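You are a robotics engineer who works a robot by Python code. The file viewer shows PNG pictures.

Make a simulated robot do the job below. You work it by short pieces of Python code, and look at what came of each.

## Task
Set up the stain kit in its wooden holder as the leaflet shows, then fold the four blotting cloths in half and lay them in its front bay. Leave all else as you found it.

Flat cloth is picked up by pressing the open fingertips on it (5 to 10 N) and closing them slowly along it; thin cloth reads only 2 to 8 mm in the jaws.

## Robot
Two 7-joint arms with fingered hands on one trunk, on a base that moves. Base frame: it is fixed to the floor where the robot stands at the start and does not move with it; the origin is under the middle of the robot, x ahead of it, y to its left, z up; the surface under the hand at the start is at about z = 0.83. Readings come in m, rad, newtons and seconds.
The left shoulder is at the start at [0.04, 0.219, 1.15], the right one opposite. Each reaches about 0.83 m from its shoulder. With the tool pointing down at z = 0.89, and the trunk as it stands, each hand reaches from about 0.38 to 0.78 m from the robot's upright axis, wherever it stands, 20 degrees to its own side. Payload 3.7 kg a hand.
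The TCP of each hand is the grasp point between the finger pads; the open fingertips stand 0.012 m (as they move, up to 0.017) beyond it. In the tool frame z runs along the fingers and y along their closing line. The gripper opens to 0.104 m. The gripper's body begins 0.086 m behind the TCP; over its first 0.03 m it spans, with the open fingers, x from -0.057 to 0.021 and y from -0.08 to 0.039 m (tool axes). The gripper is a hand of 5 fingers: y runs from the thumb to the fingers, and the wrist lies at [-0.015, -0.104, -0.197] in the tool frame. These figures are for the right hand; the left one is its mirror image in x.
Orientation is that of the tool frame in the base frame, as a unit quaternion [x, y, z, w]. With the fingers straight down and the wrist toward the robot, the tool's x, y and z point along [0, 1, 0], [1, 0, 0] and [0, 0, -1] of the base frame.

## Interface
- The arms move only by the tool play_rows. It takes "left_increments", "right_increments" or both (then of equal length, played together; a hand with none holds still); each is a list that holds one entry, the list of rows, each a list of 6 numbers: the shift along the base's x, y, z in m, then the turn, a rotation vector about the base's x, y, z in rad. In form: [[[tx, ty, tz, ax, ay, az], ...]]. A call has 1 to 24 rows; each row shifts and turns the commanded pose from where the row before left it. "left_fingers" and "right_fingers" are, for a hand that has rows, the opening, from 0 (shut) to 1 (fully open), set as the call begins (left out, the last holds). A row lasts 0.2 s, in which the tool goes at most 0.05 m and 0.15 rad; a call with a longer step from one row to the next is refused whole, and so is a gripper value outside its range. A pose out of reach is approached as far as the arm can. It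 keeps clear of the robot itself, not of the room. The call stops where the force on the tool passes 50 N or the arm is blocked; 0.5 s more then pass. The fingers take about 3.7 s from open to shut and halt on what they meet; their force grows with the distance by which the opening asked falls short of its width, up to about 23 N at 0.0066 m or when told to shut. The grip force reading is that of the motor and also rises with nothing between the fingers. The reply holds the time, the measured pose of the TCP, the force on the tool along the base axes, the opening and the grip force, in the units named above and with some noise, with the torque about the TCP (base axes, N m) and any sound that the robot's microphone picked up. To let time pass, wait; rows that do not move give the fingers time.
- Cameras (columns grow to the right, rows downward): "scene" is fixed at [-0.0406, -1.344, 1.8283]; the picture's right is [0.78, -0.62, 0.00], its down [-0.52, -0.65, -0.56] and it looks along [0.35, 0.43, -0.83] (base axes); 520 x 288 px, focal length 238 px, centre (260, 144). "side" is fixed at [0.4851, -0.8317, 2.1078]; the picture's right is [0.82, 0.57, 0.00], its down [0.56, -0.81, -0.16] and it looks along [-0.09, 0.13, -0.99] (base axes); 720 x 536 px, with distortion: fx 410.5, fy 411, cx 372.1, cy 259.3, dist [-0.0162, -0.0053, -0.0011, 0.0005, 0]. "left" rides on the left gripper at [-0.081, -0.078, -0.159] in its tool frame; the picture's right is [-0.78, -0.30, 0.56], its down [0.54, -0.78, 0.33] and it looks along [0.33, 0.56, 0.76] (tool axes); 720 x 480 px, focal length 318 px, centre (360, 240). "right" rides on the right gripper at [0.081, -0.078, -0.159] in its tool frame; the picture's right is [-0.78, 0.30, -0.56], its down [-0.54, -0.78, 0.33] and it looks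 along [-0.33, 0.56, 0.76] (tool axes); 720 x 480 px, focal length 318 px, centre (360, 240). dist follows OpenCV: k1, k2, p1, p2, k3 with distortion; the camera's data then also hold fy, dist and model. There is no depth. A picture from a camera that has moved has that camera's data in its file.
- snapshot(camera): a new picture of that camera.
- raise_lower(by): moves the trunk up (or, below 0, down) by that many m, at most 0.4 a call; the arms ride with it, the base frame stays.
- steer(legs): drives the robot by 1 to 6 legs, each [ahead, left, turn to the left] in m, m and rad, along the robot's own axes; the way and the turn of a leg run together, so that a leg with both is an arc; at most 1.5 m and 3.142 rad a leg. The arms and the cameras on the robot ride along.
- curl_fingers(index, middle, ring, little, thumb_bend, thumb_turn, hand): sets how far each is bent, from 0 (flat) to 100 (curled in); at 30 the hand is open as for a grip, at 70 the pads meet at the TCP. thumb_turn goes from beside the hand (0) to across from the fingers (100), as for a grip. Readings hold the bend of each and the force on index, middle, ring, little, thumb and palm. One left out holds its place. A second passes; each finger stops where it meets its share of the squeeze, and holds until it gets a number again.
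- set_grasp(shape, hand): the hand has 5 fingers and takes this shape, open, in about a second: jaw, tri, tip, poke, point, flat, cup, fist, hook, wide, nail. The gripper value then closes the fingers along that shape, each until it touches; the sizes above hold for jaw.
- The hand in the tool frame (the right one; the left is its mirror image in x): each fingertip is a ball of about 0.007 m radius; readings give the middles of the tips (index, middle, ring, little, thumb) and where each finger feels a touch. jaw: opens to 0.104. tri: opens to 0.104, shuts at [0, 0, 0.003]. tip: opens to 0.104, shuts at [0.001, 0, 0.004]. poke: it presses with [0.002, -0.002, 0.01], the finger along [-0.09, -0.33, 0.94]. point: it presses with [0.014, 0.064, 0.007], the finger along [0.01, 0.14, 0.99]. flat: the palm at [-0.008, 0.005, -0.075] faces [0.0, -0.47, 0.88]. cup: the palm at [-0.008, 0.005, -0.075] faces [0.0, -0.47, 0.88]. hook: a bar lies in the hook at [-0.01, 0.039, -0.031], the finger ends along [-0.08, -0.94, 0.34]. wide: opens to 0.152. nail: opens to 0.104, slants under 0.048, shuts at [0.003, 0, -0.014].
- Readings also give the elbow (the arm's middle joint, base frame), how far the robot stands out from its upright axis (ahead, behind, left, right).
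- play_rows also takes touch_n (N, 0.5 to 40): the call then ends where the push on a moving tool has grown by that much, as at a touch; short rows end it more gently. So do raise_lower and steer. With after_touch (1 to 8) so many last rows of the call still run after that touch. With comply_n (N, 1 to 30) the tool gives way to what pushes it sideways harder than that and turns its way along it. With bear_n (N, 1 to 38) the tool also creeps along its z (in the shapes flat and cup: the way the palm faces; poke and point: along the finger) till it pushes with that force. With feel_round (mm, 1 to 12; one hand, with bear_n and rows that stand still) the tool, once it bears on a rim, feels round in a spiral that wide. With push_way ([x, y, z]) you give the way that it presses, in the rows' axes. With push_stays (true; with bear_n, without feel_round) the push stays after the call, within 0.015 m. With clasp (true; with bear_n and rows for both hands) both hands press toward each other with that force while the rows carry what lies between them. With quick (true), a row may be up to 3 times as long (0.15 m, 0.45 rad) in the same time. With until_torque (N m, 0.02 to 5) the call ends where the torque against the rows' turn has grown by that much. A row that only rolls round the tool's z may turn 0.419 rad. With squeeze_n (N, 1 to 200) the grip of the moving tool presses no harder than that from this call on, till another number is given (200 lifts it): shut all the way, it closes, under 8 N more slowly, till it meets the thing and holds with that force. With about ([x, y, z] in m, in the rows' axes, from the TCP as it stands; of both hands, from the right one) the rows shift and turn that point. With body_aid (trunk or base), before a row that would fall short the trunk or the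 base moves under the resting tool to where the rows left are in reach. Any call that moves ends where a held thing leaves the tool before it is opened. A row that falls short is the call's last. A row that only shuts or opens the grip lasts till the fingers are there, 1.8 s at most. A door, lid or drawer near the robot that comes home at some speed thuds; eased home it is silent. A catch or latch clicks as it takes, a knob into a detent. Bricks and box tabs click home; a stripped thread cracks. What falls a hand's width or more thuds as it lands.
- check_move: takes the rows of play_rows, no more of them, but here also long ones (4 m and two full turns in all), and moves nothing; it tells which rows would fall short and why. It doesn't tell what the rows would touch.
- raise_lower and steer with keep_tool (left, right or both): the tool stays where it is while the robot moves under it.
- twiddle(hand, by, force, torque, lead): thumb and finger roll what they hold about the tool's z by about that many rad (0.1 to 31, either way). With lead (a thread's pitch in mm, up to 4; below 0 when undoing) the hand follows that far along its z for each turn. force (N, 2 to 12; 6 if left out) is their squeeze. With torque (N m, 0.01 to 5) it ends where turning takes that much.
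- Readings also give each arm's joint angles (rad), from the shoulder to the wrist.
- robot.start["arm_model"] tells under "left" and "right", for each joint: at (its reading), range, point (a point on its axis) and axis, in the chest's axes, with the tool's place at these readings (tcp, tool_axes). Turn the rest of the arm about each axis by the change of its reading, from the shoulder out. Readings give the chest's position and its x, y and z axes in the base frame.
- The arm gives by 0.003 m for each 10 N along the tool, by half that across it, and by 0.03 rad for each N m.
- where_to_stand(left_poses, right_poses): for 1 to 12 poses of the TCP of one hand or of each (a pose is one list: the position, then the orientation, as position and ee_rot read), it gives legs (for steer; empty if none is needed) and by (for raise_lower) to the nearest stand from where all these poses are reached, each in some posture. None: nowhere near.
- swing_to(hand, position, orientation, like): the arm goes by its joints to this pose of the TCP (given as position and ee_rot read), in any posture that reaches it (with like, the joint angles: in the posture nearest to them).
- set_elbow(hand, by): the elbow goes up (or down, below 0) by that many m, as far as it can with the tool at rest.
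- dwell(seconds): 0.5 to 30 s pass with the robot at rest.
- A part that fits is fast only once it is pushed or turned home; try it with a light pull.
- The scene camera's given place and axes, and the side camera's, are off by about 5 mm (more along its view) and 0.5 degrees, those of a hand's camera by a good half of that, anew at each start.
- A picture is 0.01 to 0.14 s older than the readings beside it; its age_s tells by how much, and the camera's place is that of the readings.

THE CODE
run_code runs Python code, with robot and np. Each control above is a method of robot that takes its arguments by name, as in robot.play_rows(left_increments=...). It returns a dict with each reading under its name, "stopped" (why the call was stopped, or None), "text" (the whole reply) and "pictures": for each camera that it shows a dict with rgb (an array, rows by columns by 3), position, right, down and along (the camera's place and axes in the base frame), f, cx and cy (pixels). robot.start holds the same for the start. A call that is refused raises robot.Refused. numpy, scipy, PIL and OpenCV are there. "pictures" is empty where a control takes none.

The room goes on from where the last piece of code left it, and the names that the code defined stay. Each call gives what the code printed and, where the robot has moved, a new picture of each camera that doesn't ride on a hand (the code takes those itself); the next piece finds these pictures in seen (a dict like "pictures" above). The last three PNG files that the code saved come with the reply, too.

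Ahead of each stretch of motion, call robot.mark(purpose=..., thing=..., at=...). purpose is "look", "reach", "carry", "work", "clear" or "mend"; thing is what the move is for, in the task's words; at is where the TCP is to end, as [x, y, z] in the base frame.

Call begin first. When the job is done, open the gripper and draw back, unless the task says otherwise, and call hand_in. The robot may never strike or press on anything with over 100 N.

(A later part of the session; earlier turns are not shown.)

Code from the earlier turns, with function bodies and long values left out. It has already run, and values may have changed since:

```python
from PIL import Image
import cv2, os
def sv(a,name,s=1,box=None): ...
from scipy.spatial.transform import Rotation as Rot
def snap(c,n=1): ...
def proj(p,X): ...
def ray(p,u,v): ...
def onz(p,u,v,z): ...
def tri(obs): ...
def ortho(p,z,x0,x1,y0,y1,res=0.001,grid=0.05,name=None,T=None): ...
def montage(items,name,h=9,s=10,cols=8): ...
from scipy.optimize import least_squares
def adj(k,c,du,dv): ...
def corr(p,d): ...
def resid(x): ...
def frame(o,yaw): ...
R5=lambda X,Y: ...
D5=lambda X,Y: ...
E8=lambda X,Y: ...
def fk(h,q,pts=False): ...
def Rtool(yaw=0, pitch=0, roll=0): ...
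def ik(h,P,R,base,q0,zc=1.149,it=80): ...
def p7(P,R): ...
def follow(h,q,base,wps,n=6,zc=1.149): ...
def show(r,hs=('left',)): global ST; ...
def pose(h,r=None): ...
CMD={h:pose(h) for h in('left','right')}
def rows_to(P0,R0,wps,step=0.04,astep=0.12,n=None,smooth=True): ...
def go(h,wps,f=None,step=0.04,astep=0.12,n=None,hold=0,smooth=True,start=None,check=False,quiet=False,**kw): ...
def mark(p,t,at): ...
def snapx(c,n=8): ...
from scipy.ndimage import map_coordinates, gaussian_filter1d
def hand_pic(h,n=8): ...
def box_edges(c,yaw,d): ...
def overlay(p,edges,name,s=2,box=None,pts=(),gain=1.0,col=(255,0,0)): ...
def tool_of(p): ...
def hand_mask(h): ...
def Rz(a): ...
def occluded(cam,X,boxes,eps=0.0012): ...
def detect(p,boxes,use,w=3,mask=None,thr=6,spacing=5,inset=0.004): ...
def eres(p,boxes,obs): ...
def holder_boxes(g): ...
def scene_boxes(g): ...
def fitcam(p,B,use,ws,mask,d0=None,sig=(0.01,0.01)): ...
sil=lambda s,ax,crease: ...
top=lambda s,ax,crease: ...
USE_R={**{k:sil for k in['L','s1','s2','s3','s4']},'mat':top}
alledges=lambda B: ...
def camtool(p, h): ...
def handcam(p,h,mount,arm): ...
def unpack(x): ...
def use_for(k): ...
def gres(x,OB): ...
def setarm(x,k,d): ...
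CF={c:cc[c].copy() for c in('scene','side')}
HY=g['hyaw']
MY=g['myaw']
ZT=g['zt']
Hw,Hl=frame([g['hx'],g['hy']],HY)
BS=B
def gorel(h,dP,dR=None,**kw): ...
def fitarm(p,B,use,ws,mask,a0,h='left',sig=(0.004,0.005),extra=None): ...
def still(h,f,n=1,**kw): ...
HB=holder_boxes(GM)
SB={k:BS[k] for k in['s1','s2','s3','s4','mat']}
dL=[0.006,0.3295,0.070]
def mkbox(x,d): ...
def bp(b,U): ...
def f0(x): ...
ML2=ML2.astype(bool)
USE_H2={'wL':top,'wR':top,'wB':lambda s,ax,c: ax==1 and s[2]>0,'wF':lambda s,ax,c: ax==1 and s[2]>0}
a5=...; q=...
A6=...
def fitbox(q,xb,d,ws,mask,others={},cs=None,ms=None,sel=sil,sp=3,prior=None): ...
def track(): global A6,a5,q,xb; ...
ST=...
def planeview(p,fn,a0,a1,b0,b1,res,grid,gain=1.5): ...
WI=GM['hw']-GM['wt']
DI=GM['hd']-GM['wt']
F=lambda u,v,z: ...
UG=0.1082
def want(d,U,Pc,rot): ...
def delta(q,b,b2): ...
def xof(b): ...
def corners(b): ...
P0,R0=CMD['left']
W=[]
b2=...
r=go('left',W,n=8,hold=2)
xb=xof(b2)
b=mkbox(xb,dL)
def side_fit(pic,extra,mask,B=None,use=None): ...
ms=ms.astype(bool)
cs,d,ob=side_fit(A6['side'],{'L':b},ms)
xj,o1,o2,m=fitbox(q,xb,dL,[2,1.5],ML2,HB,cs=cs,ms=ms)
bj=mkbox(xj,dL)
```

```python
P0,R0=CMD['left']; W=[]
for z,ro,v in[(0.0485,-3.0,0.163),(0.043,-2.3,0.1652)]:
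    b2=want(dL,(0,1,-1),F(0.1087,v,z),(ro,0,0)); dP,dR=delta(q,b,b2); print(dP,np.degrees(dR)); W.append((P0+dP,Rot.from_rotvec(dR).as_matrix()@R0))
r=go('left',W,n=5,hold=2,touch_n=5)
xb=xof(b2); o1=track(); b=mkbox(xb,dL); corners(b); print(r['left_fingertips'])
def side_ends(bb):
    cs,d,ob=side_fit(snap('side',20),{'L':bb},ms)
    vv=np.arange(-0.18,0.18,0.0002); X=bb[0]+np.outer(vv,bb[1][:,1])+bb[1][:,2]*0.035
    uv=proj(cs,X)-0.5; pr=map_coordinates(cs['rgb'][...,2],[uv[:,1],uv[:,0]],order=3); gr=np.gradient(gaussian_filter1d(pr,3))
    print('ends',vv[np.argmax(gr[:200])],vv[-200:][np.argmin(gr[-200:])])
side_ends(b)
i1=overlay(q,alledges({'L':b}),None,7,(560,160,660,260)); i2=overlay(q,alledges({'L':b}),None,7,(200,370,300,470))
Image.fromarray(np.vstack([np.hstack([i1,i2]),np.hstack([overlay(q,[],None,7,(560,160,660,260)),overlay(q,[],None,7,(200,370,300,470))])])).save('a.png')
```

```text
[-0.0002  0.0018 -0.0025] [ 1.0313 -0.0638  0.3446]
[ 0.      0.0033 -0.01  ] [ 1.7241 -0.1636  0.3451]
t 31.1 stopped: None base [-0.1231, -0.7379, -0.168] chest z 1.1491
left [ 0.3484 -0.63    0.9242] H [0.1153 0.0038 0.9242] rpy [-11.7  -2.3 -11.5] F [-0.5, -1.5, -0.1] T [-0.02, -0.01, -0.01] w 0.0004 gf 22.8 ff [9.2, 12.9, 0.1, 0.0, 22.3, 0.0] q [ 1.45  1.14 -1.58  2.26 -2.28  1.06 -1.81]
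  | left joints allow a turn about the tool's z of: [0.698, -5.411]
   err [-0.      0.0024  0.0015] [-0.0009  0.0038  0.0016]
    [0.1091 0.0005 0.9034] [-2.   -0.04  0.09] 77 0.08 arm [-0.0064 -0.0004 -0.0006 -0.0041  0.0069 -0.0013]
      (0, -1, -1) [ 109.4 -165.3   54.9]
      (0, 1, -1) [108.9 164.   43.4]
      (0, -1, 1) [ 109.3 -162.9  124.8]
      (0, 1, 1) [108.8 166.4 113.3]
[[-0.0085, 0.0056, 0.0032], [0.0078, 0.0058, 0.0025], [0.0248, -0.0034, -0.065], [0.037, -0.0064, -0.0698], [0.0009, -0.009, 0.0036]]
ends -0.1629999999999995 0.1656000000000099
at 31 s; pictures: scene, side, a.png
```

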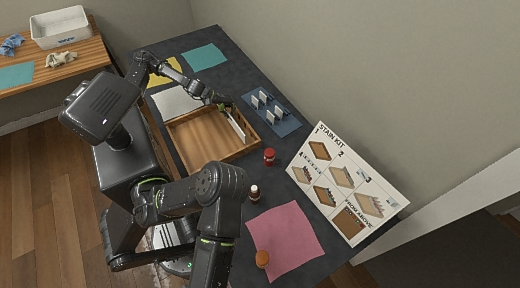

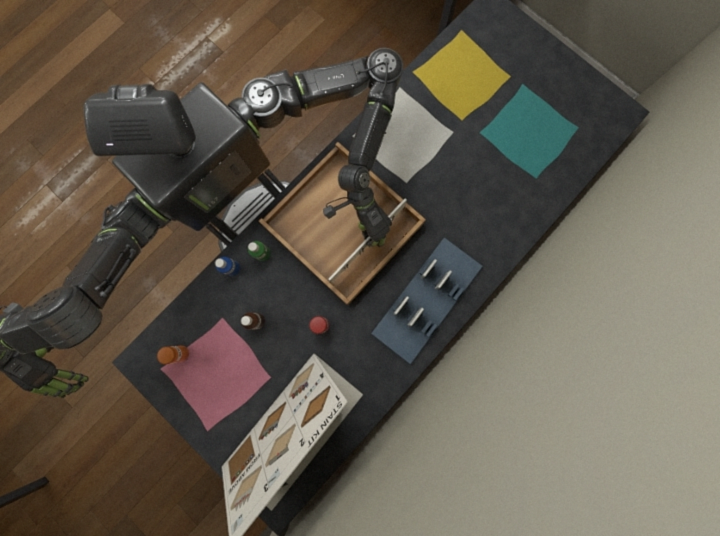

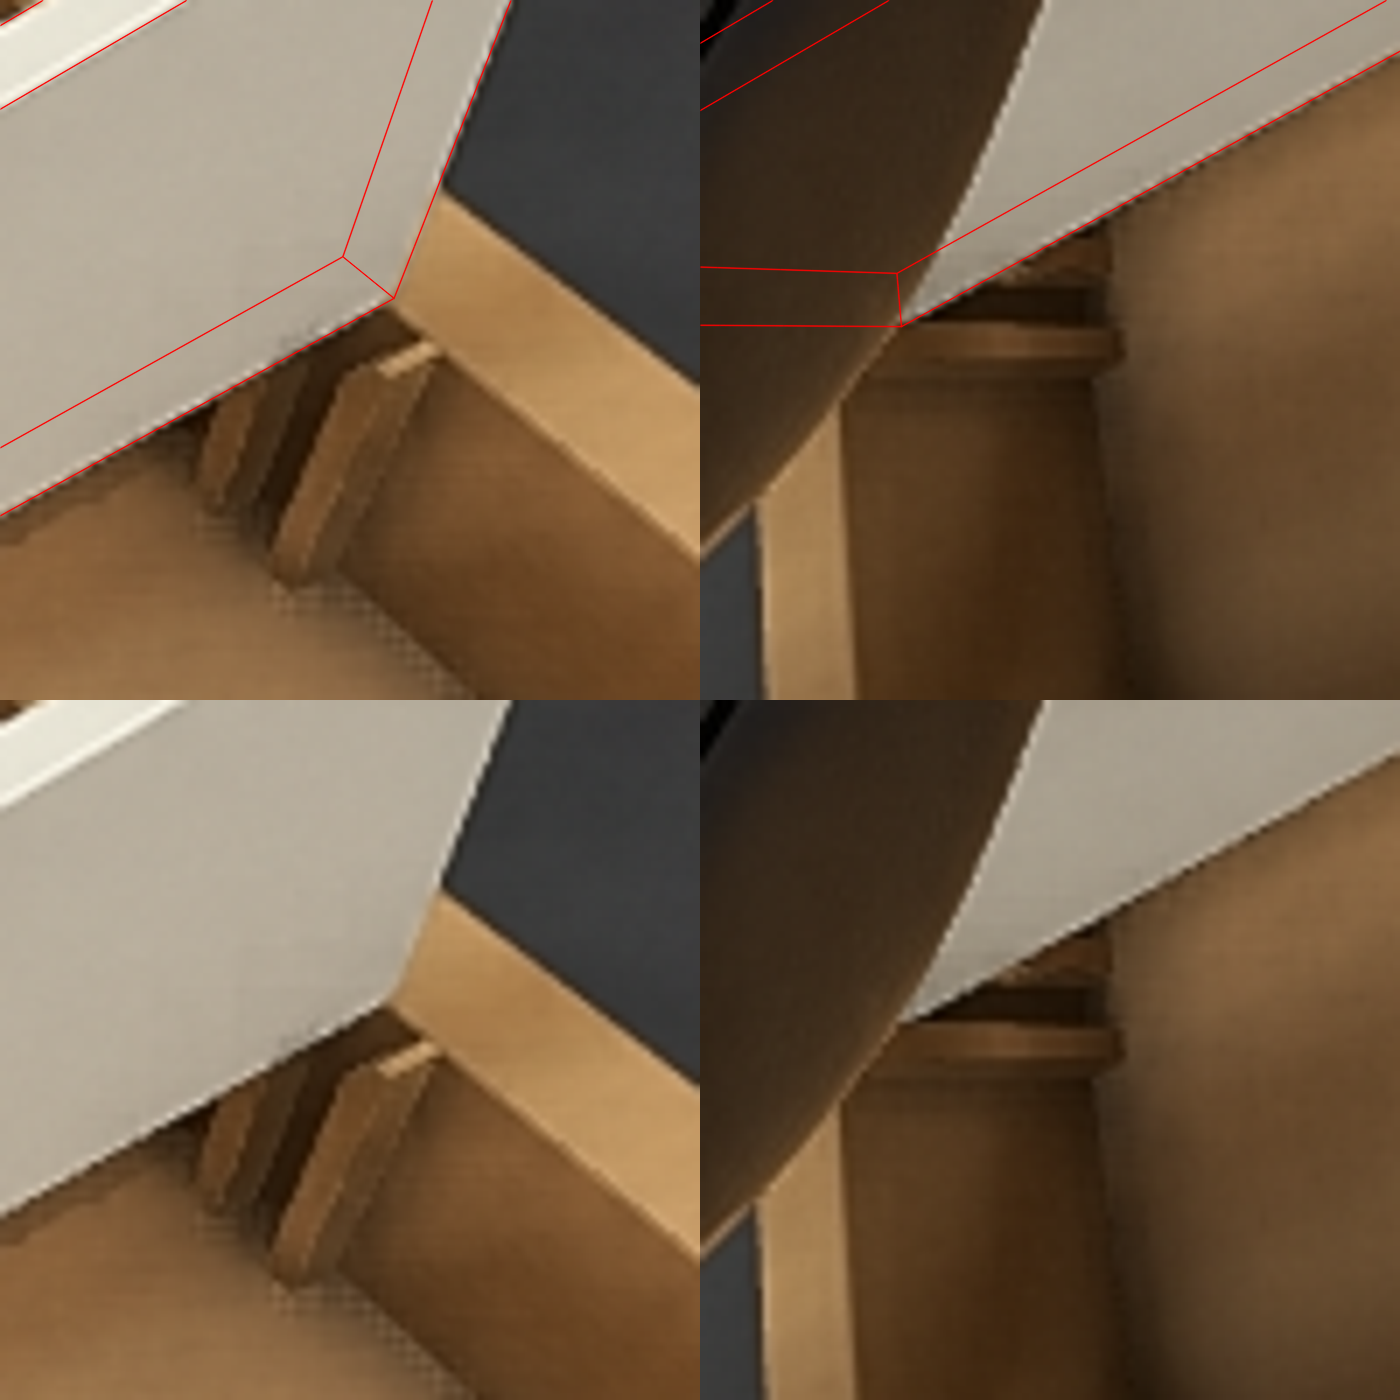

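```python
mark('work','long divider',Hw([0.113,0,0.884]))
P0,R0=CMD['left']; W=[]
for z,ro,v in[(0.040,-1.0,0.1640),(0.030,-0.3,0.1636)]:
    b2=want(dL,(0,1,-1),F(0.1088,v,z),(ro,0,0)); dP,dR=delta(q,b,b2); print(dP,np.degrees(dR)); W.append((P0+dP,Rot.from_rotvec(dR).as_matrix()@R0))
r=go('left',W,n=5,hold=2,touch_n=5)
xb=xof(b2); o1=track(); b=mkbox(xb,dL); corners(b); print(r['left_fingertips'])
overlay(q,[],'a.png',2,None,pts=[o[3] for o in o1])
```

```text
[-0.0004 -0.001  -0.0062] [ 0.9938 -0.1037 -0.0889]
[-0.0006 -0.0021 -0.0182] [ 1.687  -0.2008 -0.0886]
t 32.7 stopped: None base [-0.1231, -0.7379, -0.168] chest z 1.1491
left [ 0.347 -0.633  0.907] H [0.1143 0.0006 0.907 ] rpy [-10.3  -2.4 -11.7] F [-0.4, -3.7, 0.2] T [0.02, 0.01, -0.02] w 0.0004 gf 21.7 ff [8.8, 13.4, 0.0, 0.1, 22.1, 0.0] q [ 1.41  1.12 -1.61  2.26 -2.35  1.07 -1.78]
  | left joints allow a turn about the tool's z of: [0.698, -5.411]
   err [-0.0009  0.0014  0.0024] [-0.0069  0.0003  0.001 ]
    [ 0.1088 -0.0017  0.8852] [ 1.76 -0.46 -0.11] 69 0.12 arm [-0.0063 -0.0003 -0.0004 -0.0042  0.007  -0.0015]
      (0, -1, -1) [ 108.8 -165.3   25.9]
      (0, 1, -1) [109.4 164.1  36. ]
      (0, -1, 1) [ 108.2 -167.4   95.8]
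      (0, 1, 1) [108.8 161.9 106. ]
[[-0.0085, 0.0056, 0.0032], [0.0078, 0.0058, 0.0025], [0.0248, -0.0034, -0.065], [0.037, -0.0064, -0.0698], [0.0009, -0.009, 0.0036]]
at 33 s; pictures: scene, side, a.png
```

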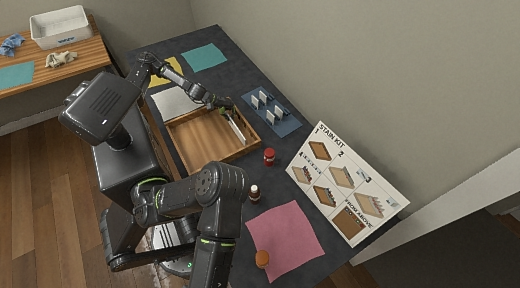

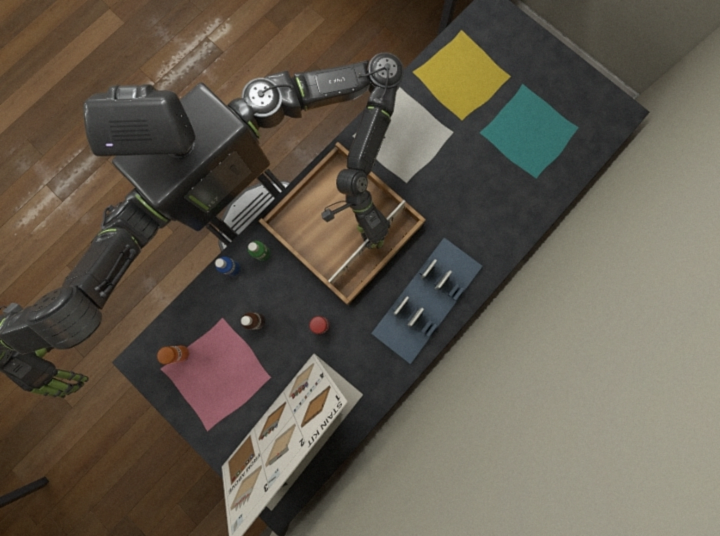

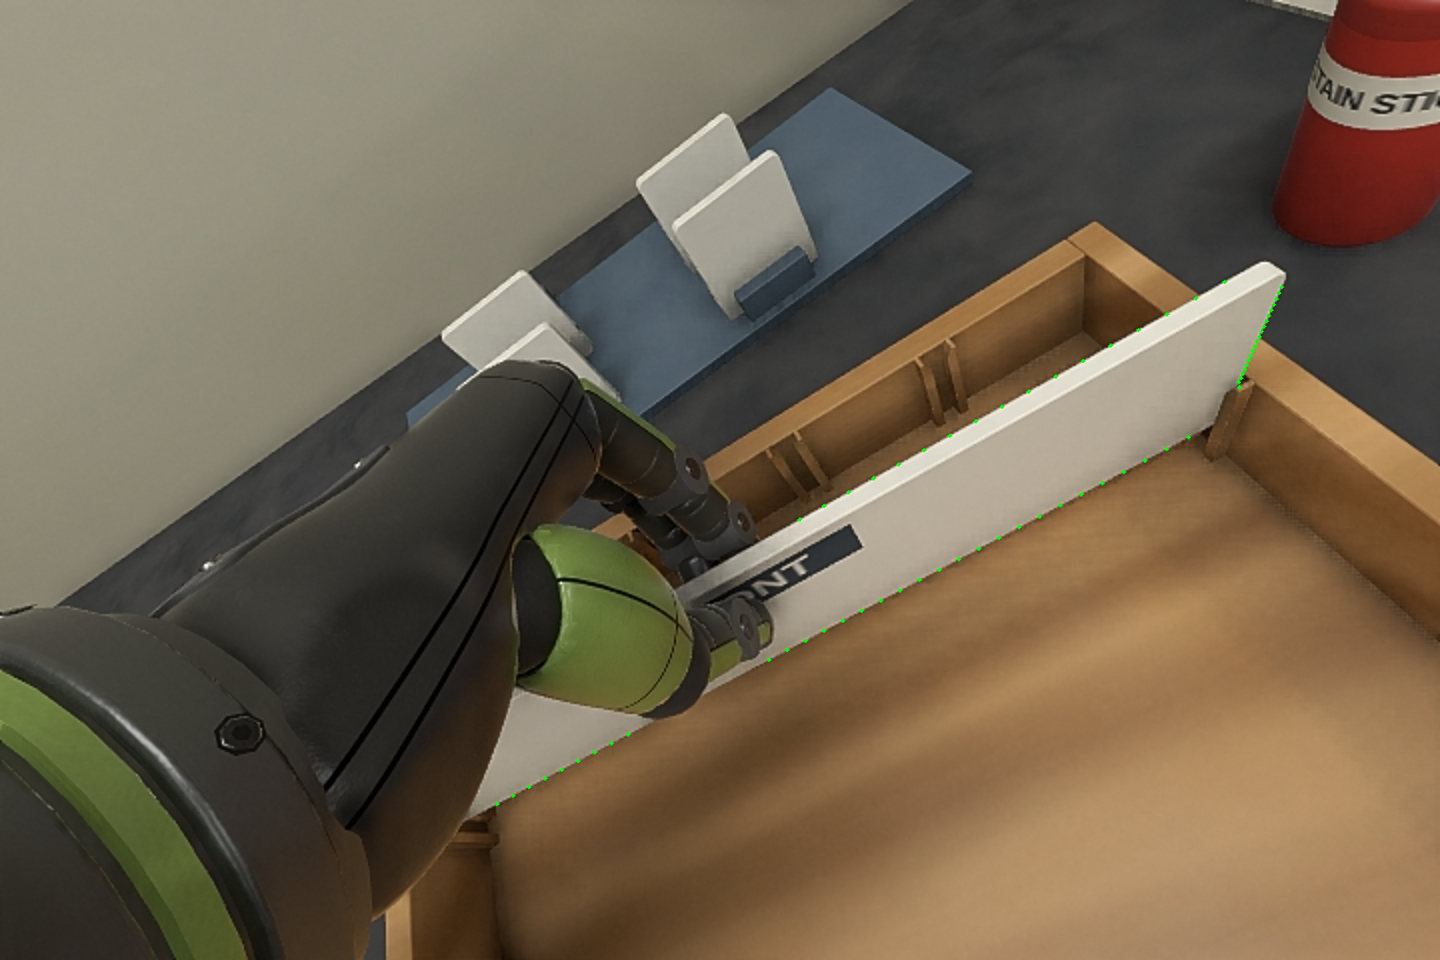

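```python
P0,R0=CMD['left']; R1=Rot.from_rotvec(Rz(HY)@np.radians([-1.3,0,0])).as_matrix()@R0
r=go('left',[(P0+[0,-0.0002,-0.008],R1),(P0+[0,-0.0002,-0.028],R1)],n=7,hold=2,touch_n=9)
xb[2]=ZT+0.035+0.010; xb[3]=0; o1=track(); b=mkbox(xb,dL); corners(b); print(r['left_fingertips'])
overlay(q,[],'a.png',2,None,pts=[o[3] for o in o1])
```

```text
t 34.8 stopped: None base [-0.1231, -0.7378, -0.168] chest z 1.149
left [ 0.3477 -0.6315  0.8806] H [0.1148 0.0022 0.8806] rpy [-11.2  -2.7 -11.6] F [0.0, 0.6, 5.3] T [0.0, 0.01, 0.06] w 0.0 gf 22.6 ff [10.9, 12.3, 0.1, 0.0, 23.0, 0.0] q [ 1.34  1.12 -1.62  2.23 -2.44  1.01 -1.75]
  | left joints allow a turn about the tool's z of: [0.524, -5.411]
   err [-0.0002  0.0031  0.004 ] [-0.0015 -0.0039  0.0011]
    [0.1032 0.009  0.872 ] [-0.04 -3.46 -0.05] 71 0.22 arm [-0.0062 -0.0007 -0.0003 -0.0037  0.0059 -0.0001]
      (0, -1, -1) [ 105.1 -155.8   17.8]
      (0, 1, -1) [105.4 173.7  17.6]
      (0, -1, 1) [ 100.9 -155.8   87.7]
      (0, 1, 1) [101.2 173.7  87.5]
[[-0.0101, 0.0055, 0.0042], [0.0078, 0.0058, 0.0025], [0.0248, -0.0034, -0.065], [0.037, -0.0064, -0.0698], [0.0011, -0.0097, 0.0036]]
at 35 s; pictures: scene, side, a.png
```

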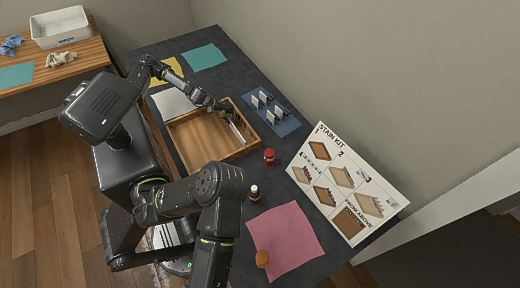

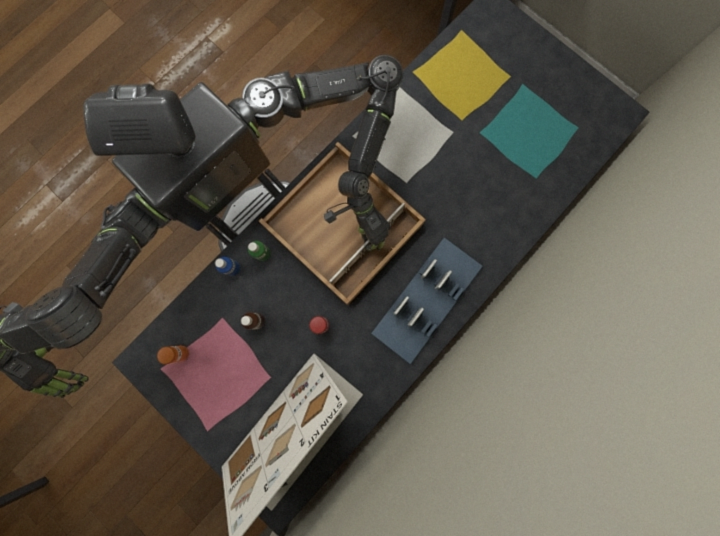

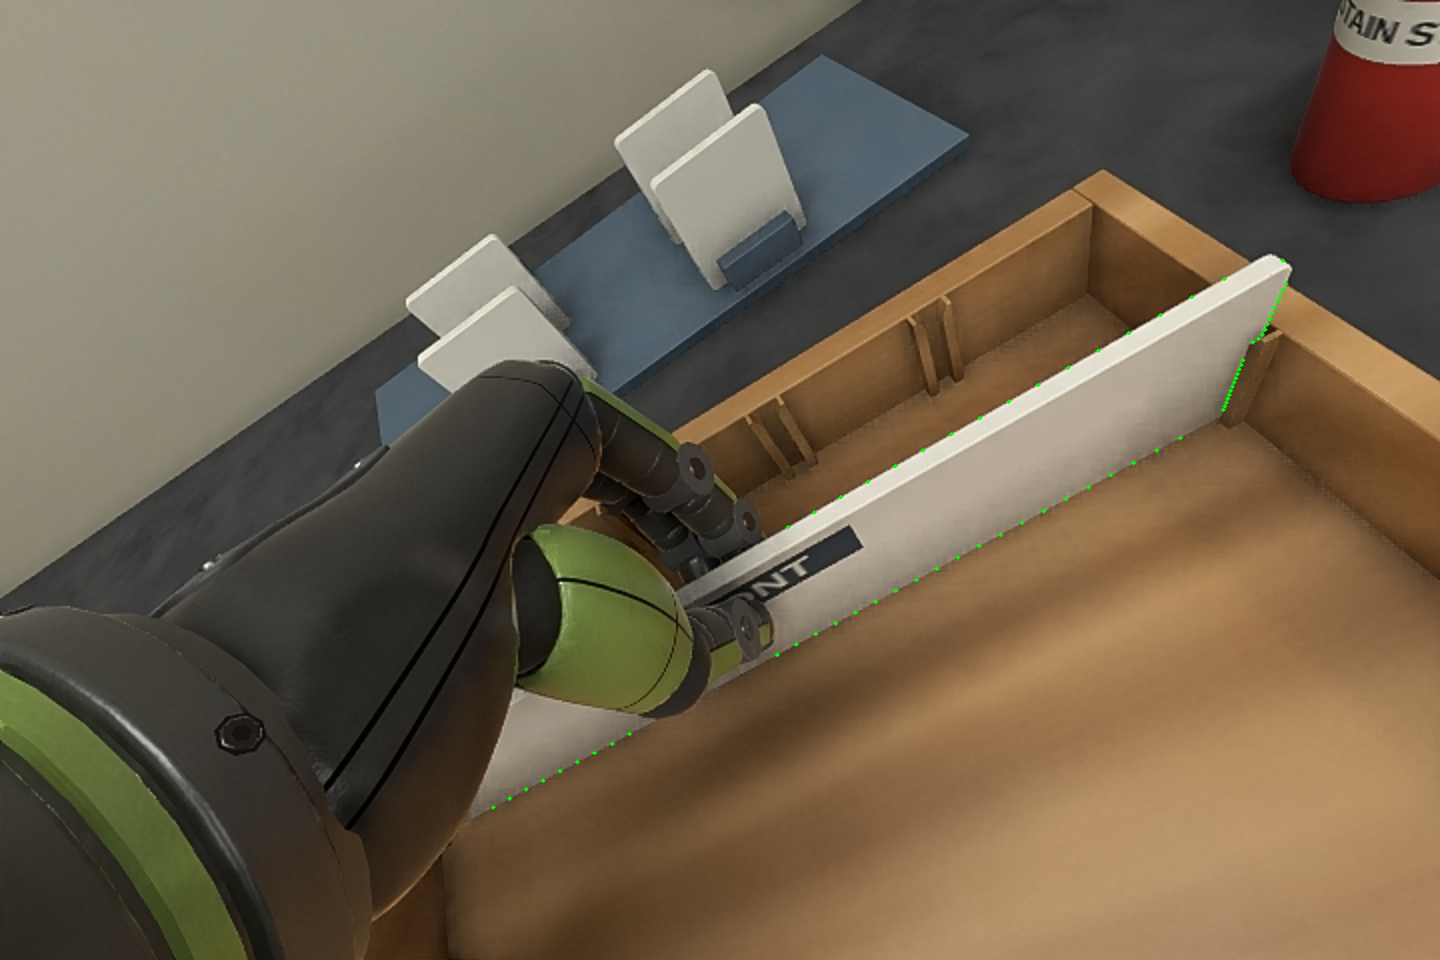

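```python
longe=lambda s,ax,c: (not c) and ax==1
x0=np.r_[F(0.1088,-0.001,0.035+0.007),0,0,0]
xb,o1,o2,m=fitbox(q,x0,dL,[4,2,1.5],ML2,HB,sel=longe,prior=(x0,np.array([0.0003,0.0003,0.01,0.05,0.005,0.002]))); b=mkbox(xb,dL); corners(b); print(m)
i1=planeview(q,lambda a,b_:F(a,-WI,b_),0.135,0.045,-0.005,0.065,0.0001,0.005,1.5)
i3=planeview(q,lambda a,b_:F(DI,a,b_),-0.09,-0.17,-0.005,0.065,0.0001,0.005,2)
Image.fromarray(np.hstack([i1,i3])).save('a.png')
sv(np.clip(q['rgb']*1.3,0,255),'b.png',9,(540,120,680,250))
print(ST['text'][-400:])
```

```text
(0, -1, -1) [ 108.8 -165.7    4.5]
      (0, 1, -1) [108.8 163.8   4.6]
      (0, -1, 1) [ 108.8 -165.8   74.5]
      (0, 1, 1) [108.8 163.7  74.6]
0.08943799553357717
1.302, 1.897, 1.307, 1.669, 0.817]
right_elbow: [0.0332, -1.129, 1.3731]
left joints allow a turn about the tool's z of: [0.524, -5.411]
trunk travel left (down, up): [-0.387, 0.085]
robot x, y, heading: [-0.1231, -0.7378, -0.168]
stands out: [0.49, 0.35, 0.56, 0.64]
chest position: [-0.1208, -0.7393, 1.149]
chest axes: [[0.9857, -0.1684, -0.0003], [0.1684, 0.9857, 0.0006], [0.0002, -0.0007, 1.0]]
at 35 s; pictures: a.png, b.png
```

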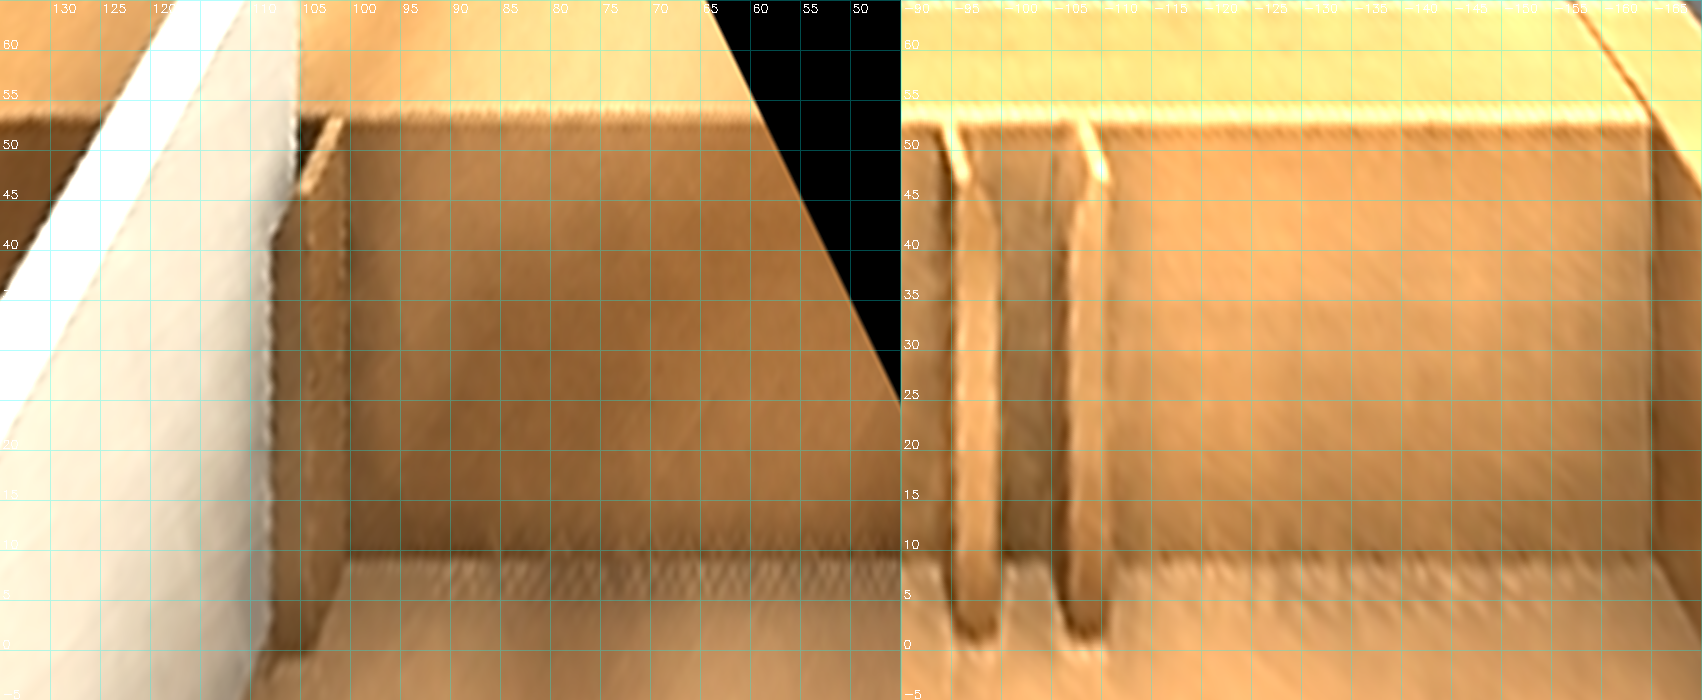

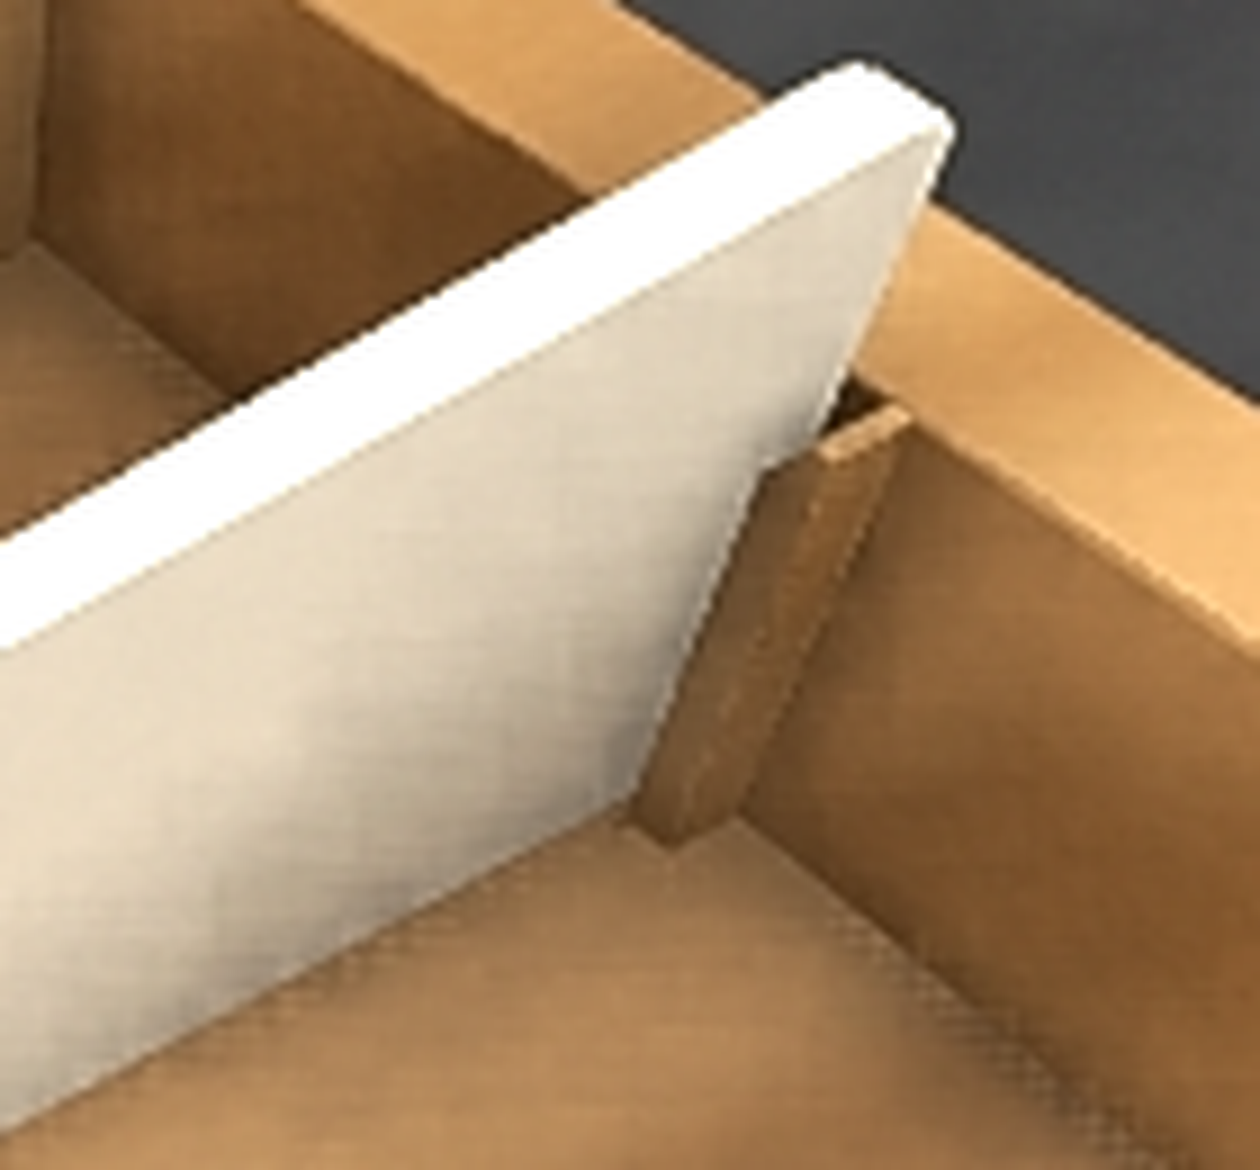

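```python
prev=q
r=gorel('left',[0,0,-0.012],n=6,hold=2,smooth=False,touch_n=20)
A6={'left':hand_pic('left',4)}
a5,q,ob,e=fitarm(A6['left'],{**HB,**SB},{**USE_H2,**{k:USE_R[k] for k in SB}},[2,1.5],ML2,a5,extra={'L':mkbox(xb,dL)},sig=(0.01,0.01))
xb,o1,o2,m=fitbox(q,x0,dL,[4,2,1.5],ML2,HB,sel=longe,prior=(x0,np.array([0.0003,0.0003,0.01,0.05,0.005,0.002]))); b=mkbox(xb,dL); corners(b); print(m,r['left_fingertips'])
sv(np.clip(q['rgb']*1.3,0,255),'b.png',9,(540,120,680,250))
```

```text
t 36.7 stopped: None base [-0.1231, -0.7378, -0.168] chest z 1.1491
left [ 0.3485 -0.6307  0.8766] H [0.1155 0.0031 0.8766] rpy [-11.3  -3.2 -11.6] F [-1.5, 3.6, 18.9] T [-0.01, 0.03, -0.01] w 0.0 gf 23.0 ff [10.1, 14.9, 0.0, 0.0, 26.6, 0.0] q [ 1.32  1.12 -1.62  2.22 -2.47  1.   -1.74]
  | left joints allow a turn about the tool's z of: [0.524, -5.411]
   err [0.0006 0.0039 0.012 ] [-0.0052 -0.012   0.0019]
      (0, -1, -1) [ 109.2 -165.7    7.3]
      (0, 1, -1) [109.2 163.8   7.6]
      (0, -1, 1) [ 108.6 -165.8   77.3]
      (0, 1, 1) [108.6 163.7  77.6]
0.13040466306013104 [[-0.0088, 0.0057, 0.0041], [0.0059, 0.0048, 0.003], [0.0248, -0.0034, -0.065], [0.037, -0.0064, -0.0698], [-0.0004, -0.009, 0.0036]]
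at 37 s; pictures: scene, side, b.png
```

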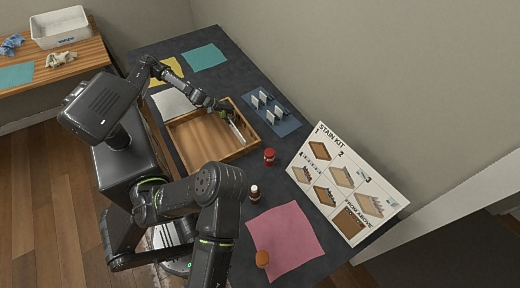

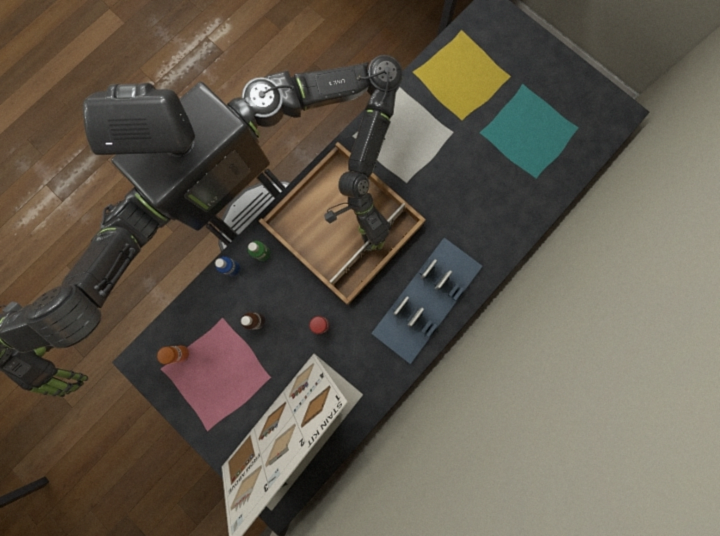

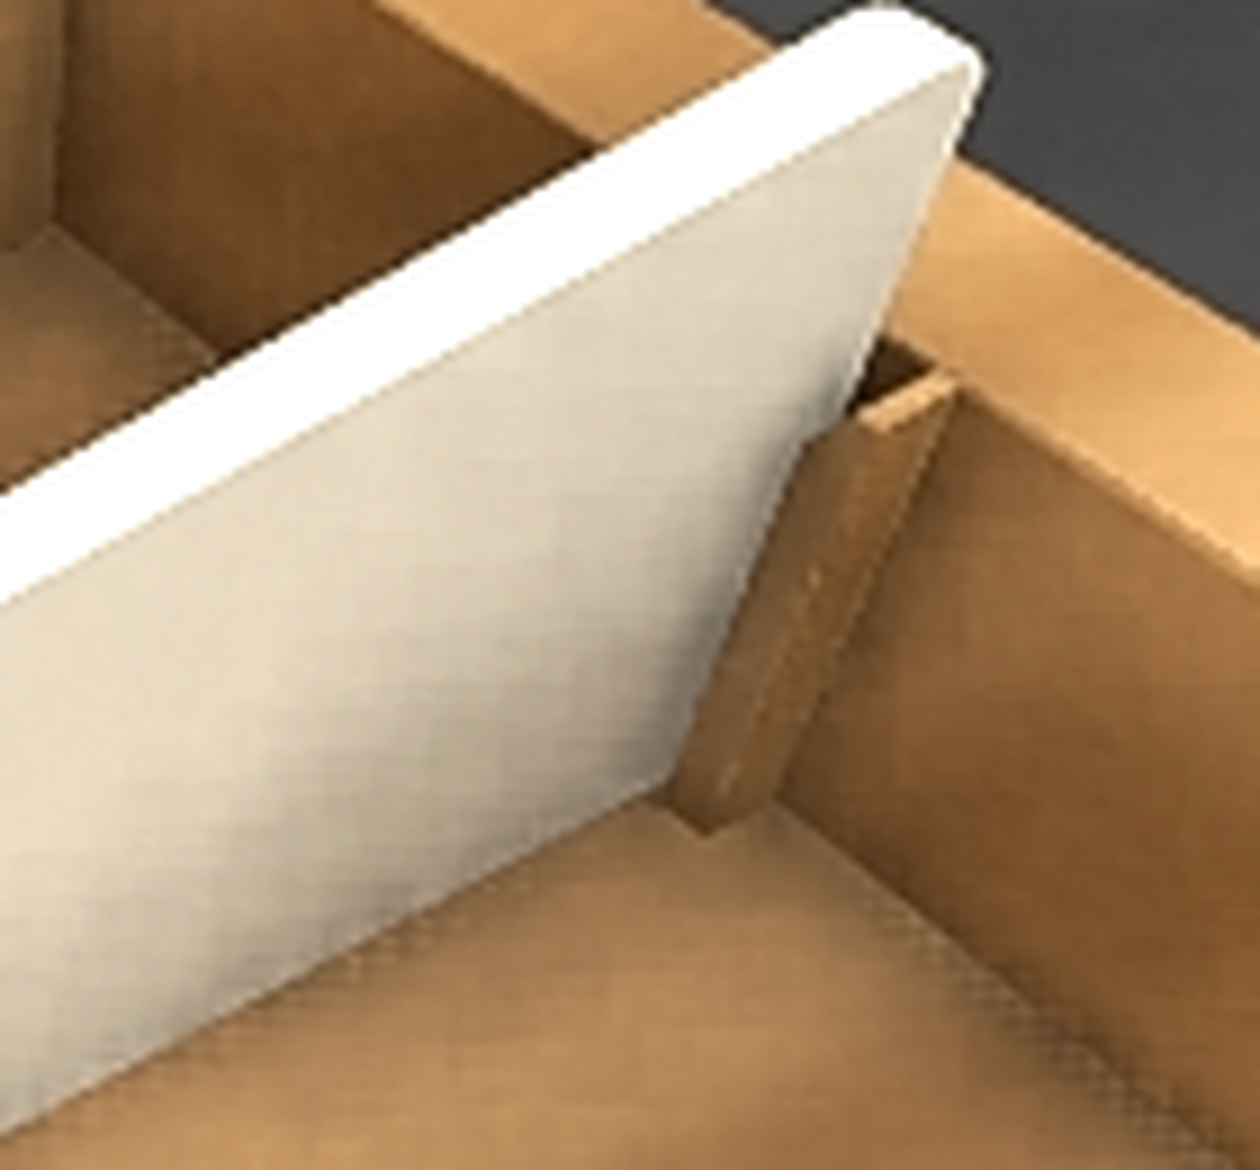

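```python
def mkR(yaw_rad,**k): return Rtool(np.degrees(yaw_rad),**k)
OFF=np.array([0.0,0.003,0.0018])  # measured minus my bookkeeping of the commanded pose
CMD['left']=(CMD['left'][0]+OFF,CMD['left'][1])
P0,R0=CMD['left']
mark('clear','long divider',P0+[0,0,0.06])
r=go('left',[(P0+[0,0,0.011],R0)],f=0.27,n=2,hold=1)
Ts=BS['s1'][0]
mark('reach','short divider',Ts+[0.003,0,0.019])
r=go('left',[(P0+[0.003,0,0.058],R0),(P0+[0.06,0.015,0.078],Rtool(-8,roll=-5)),(Ts+[0.003,0,0.075],mkR(MY))])
LB=(F(0.1085,0,0.009+0.035),Rz(HY),dL)
A7=hand_pic('left',6)
sv(A7['rgb'],'a.png',2)
```

```text
t 37.7 stopped: None base [-0.1231, -0.7379, -0.168] chest z 1.1488
left [ 0.3472 -0.6316  0.8764] H [0.1143 0.0021 0.8764] rpy [-11.2  -2.6 -11.7] F [-0.3, 0.0, 0.3] T [0.02, -0.01, 0.01] w 0.0281 gf 0.0 ff [0.0, 0.0, 0.1, 0.0, 0.0, 0.0] q [ 1.33  1.12 -1.62  2.23 -2.45  1.01 -1.75]
  | left joints allow a turn about the tool's z of: [0.524, -5.411]
   err [-0.0007  0.     -0.001 ] [-0.0001 -0.0028 -0.0006]
t 39.8 stopped: None base [-0.1231, -0.7378, -0.168] chest z 1.148
left [ 0.5391 -0.5898  0.935 ] H [0.2985 0.0702 0.935 ] rpy [-0.2  0.2 -2.8] F [-0.1, -0.1, 0.0] T [0.01, -0.03, 0.01] w 0.0274 gf 0.1 ff [0.0, 0.0, 0.0, 0.0, 0.0, 0.0] q [ 1.57  0.78 -1.61  1.46 -2.07  1.1  -2.21]
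  | left joints allow a turn about the tool's z of: [0.524, -1.745]
   err [-0.0005  0.0002  0.    ] [-0.0041  0.0043  0.    ]
at 40 s; pictures: scene, side, a.png
```

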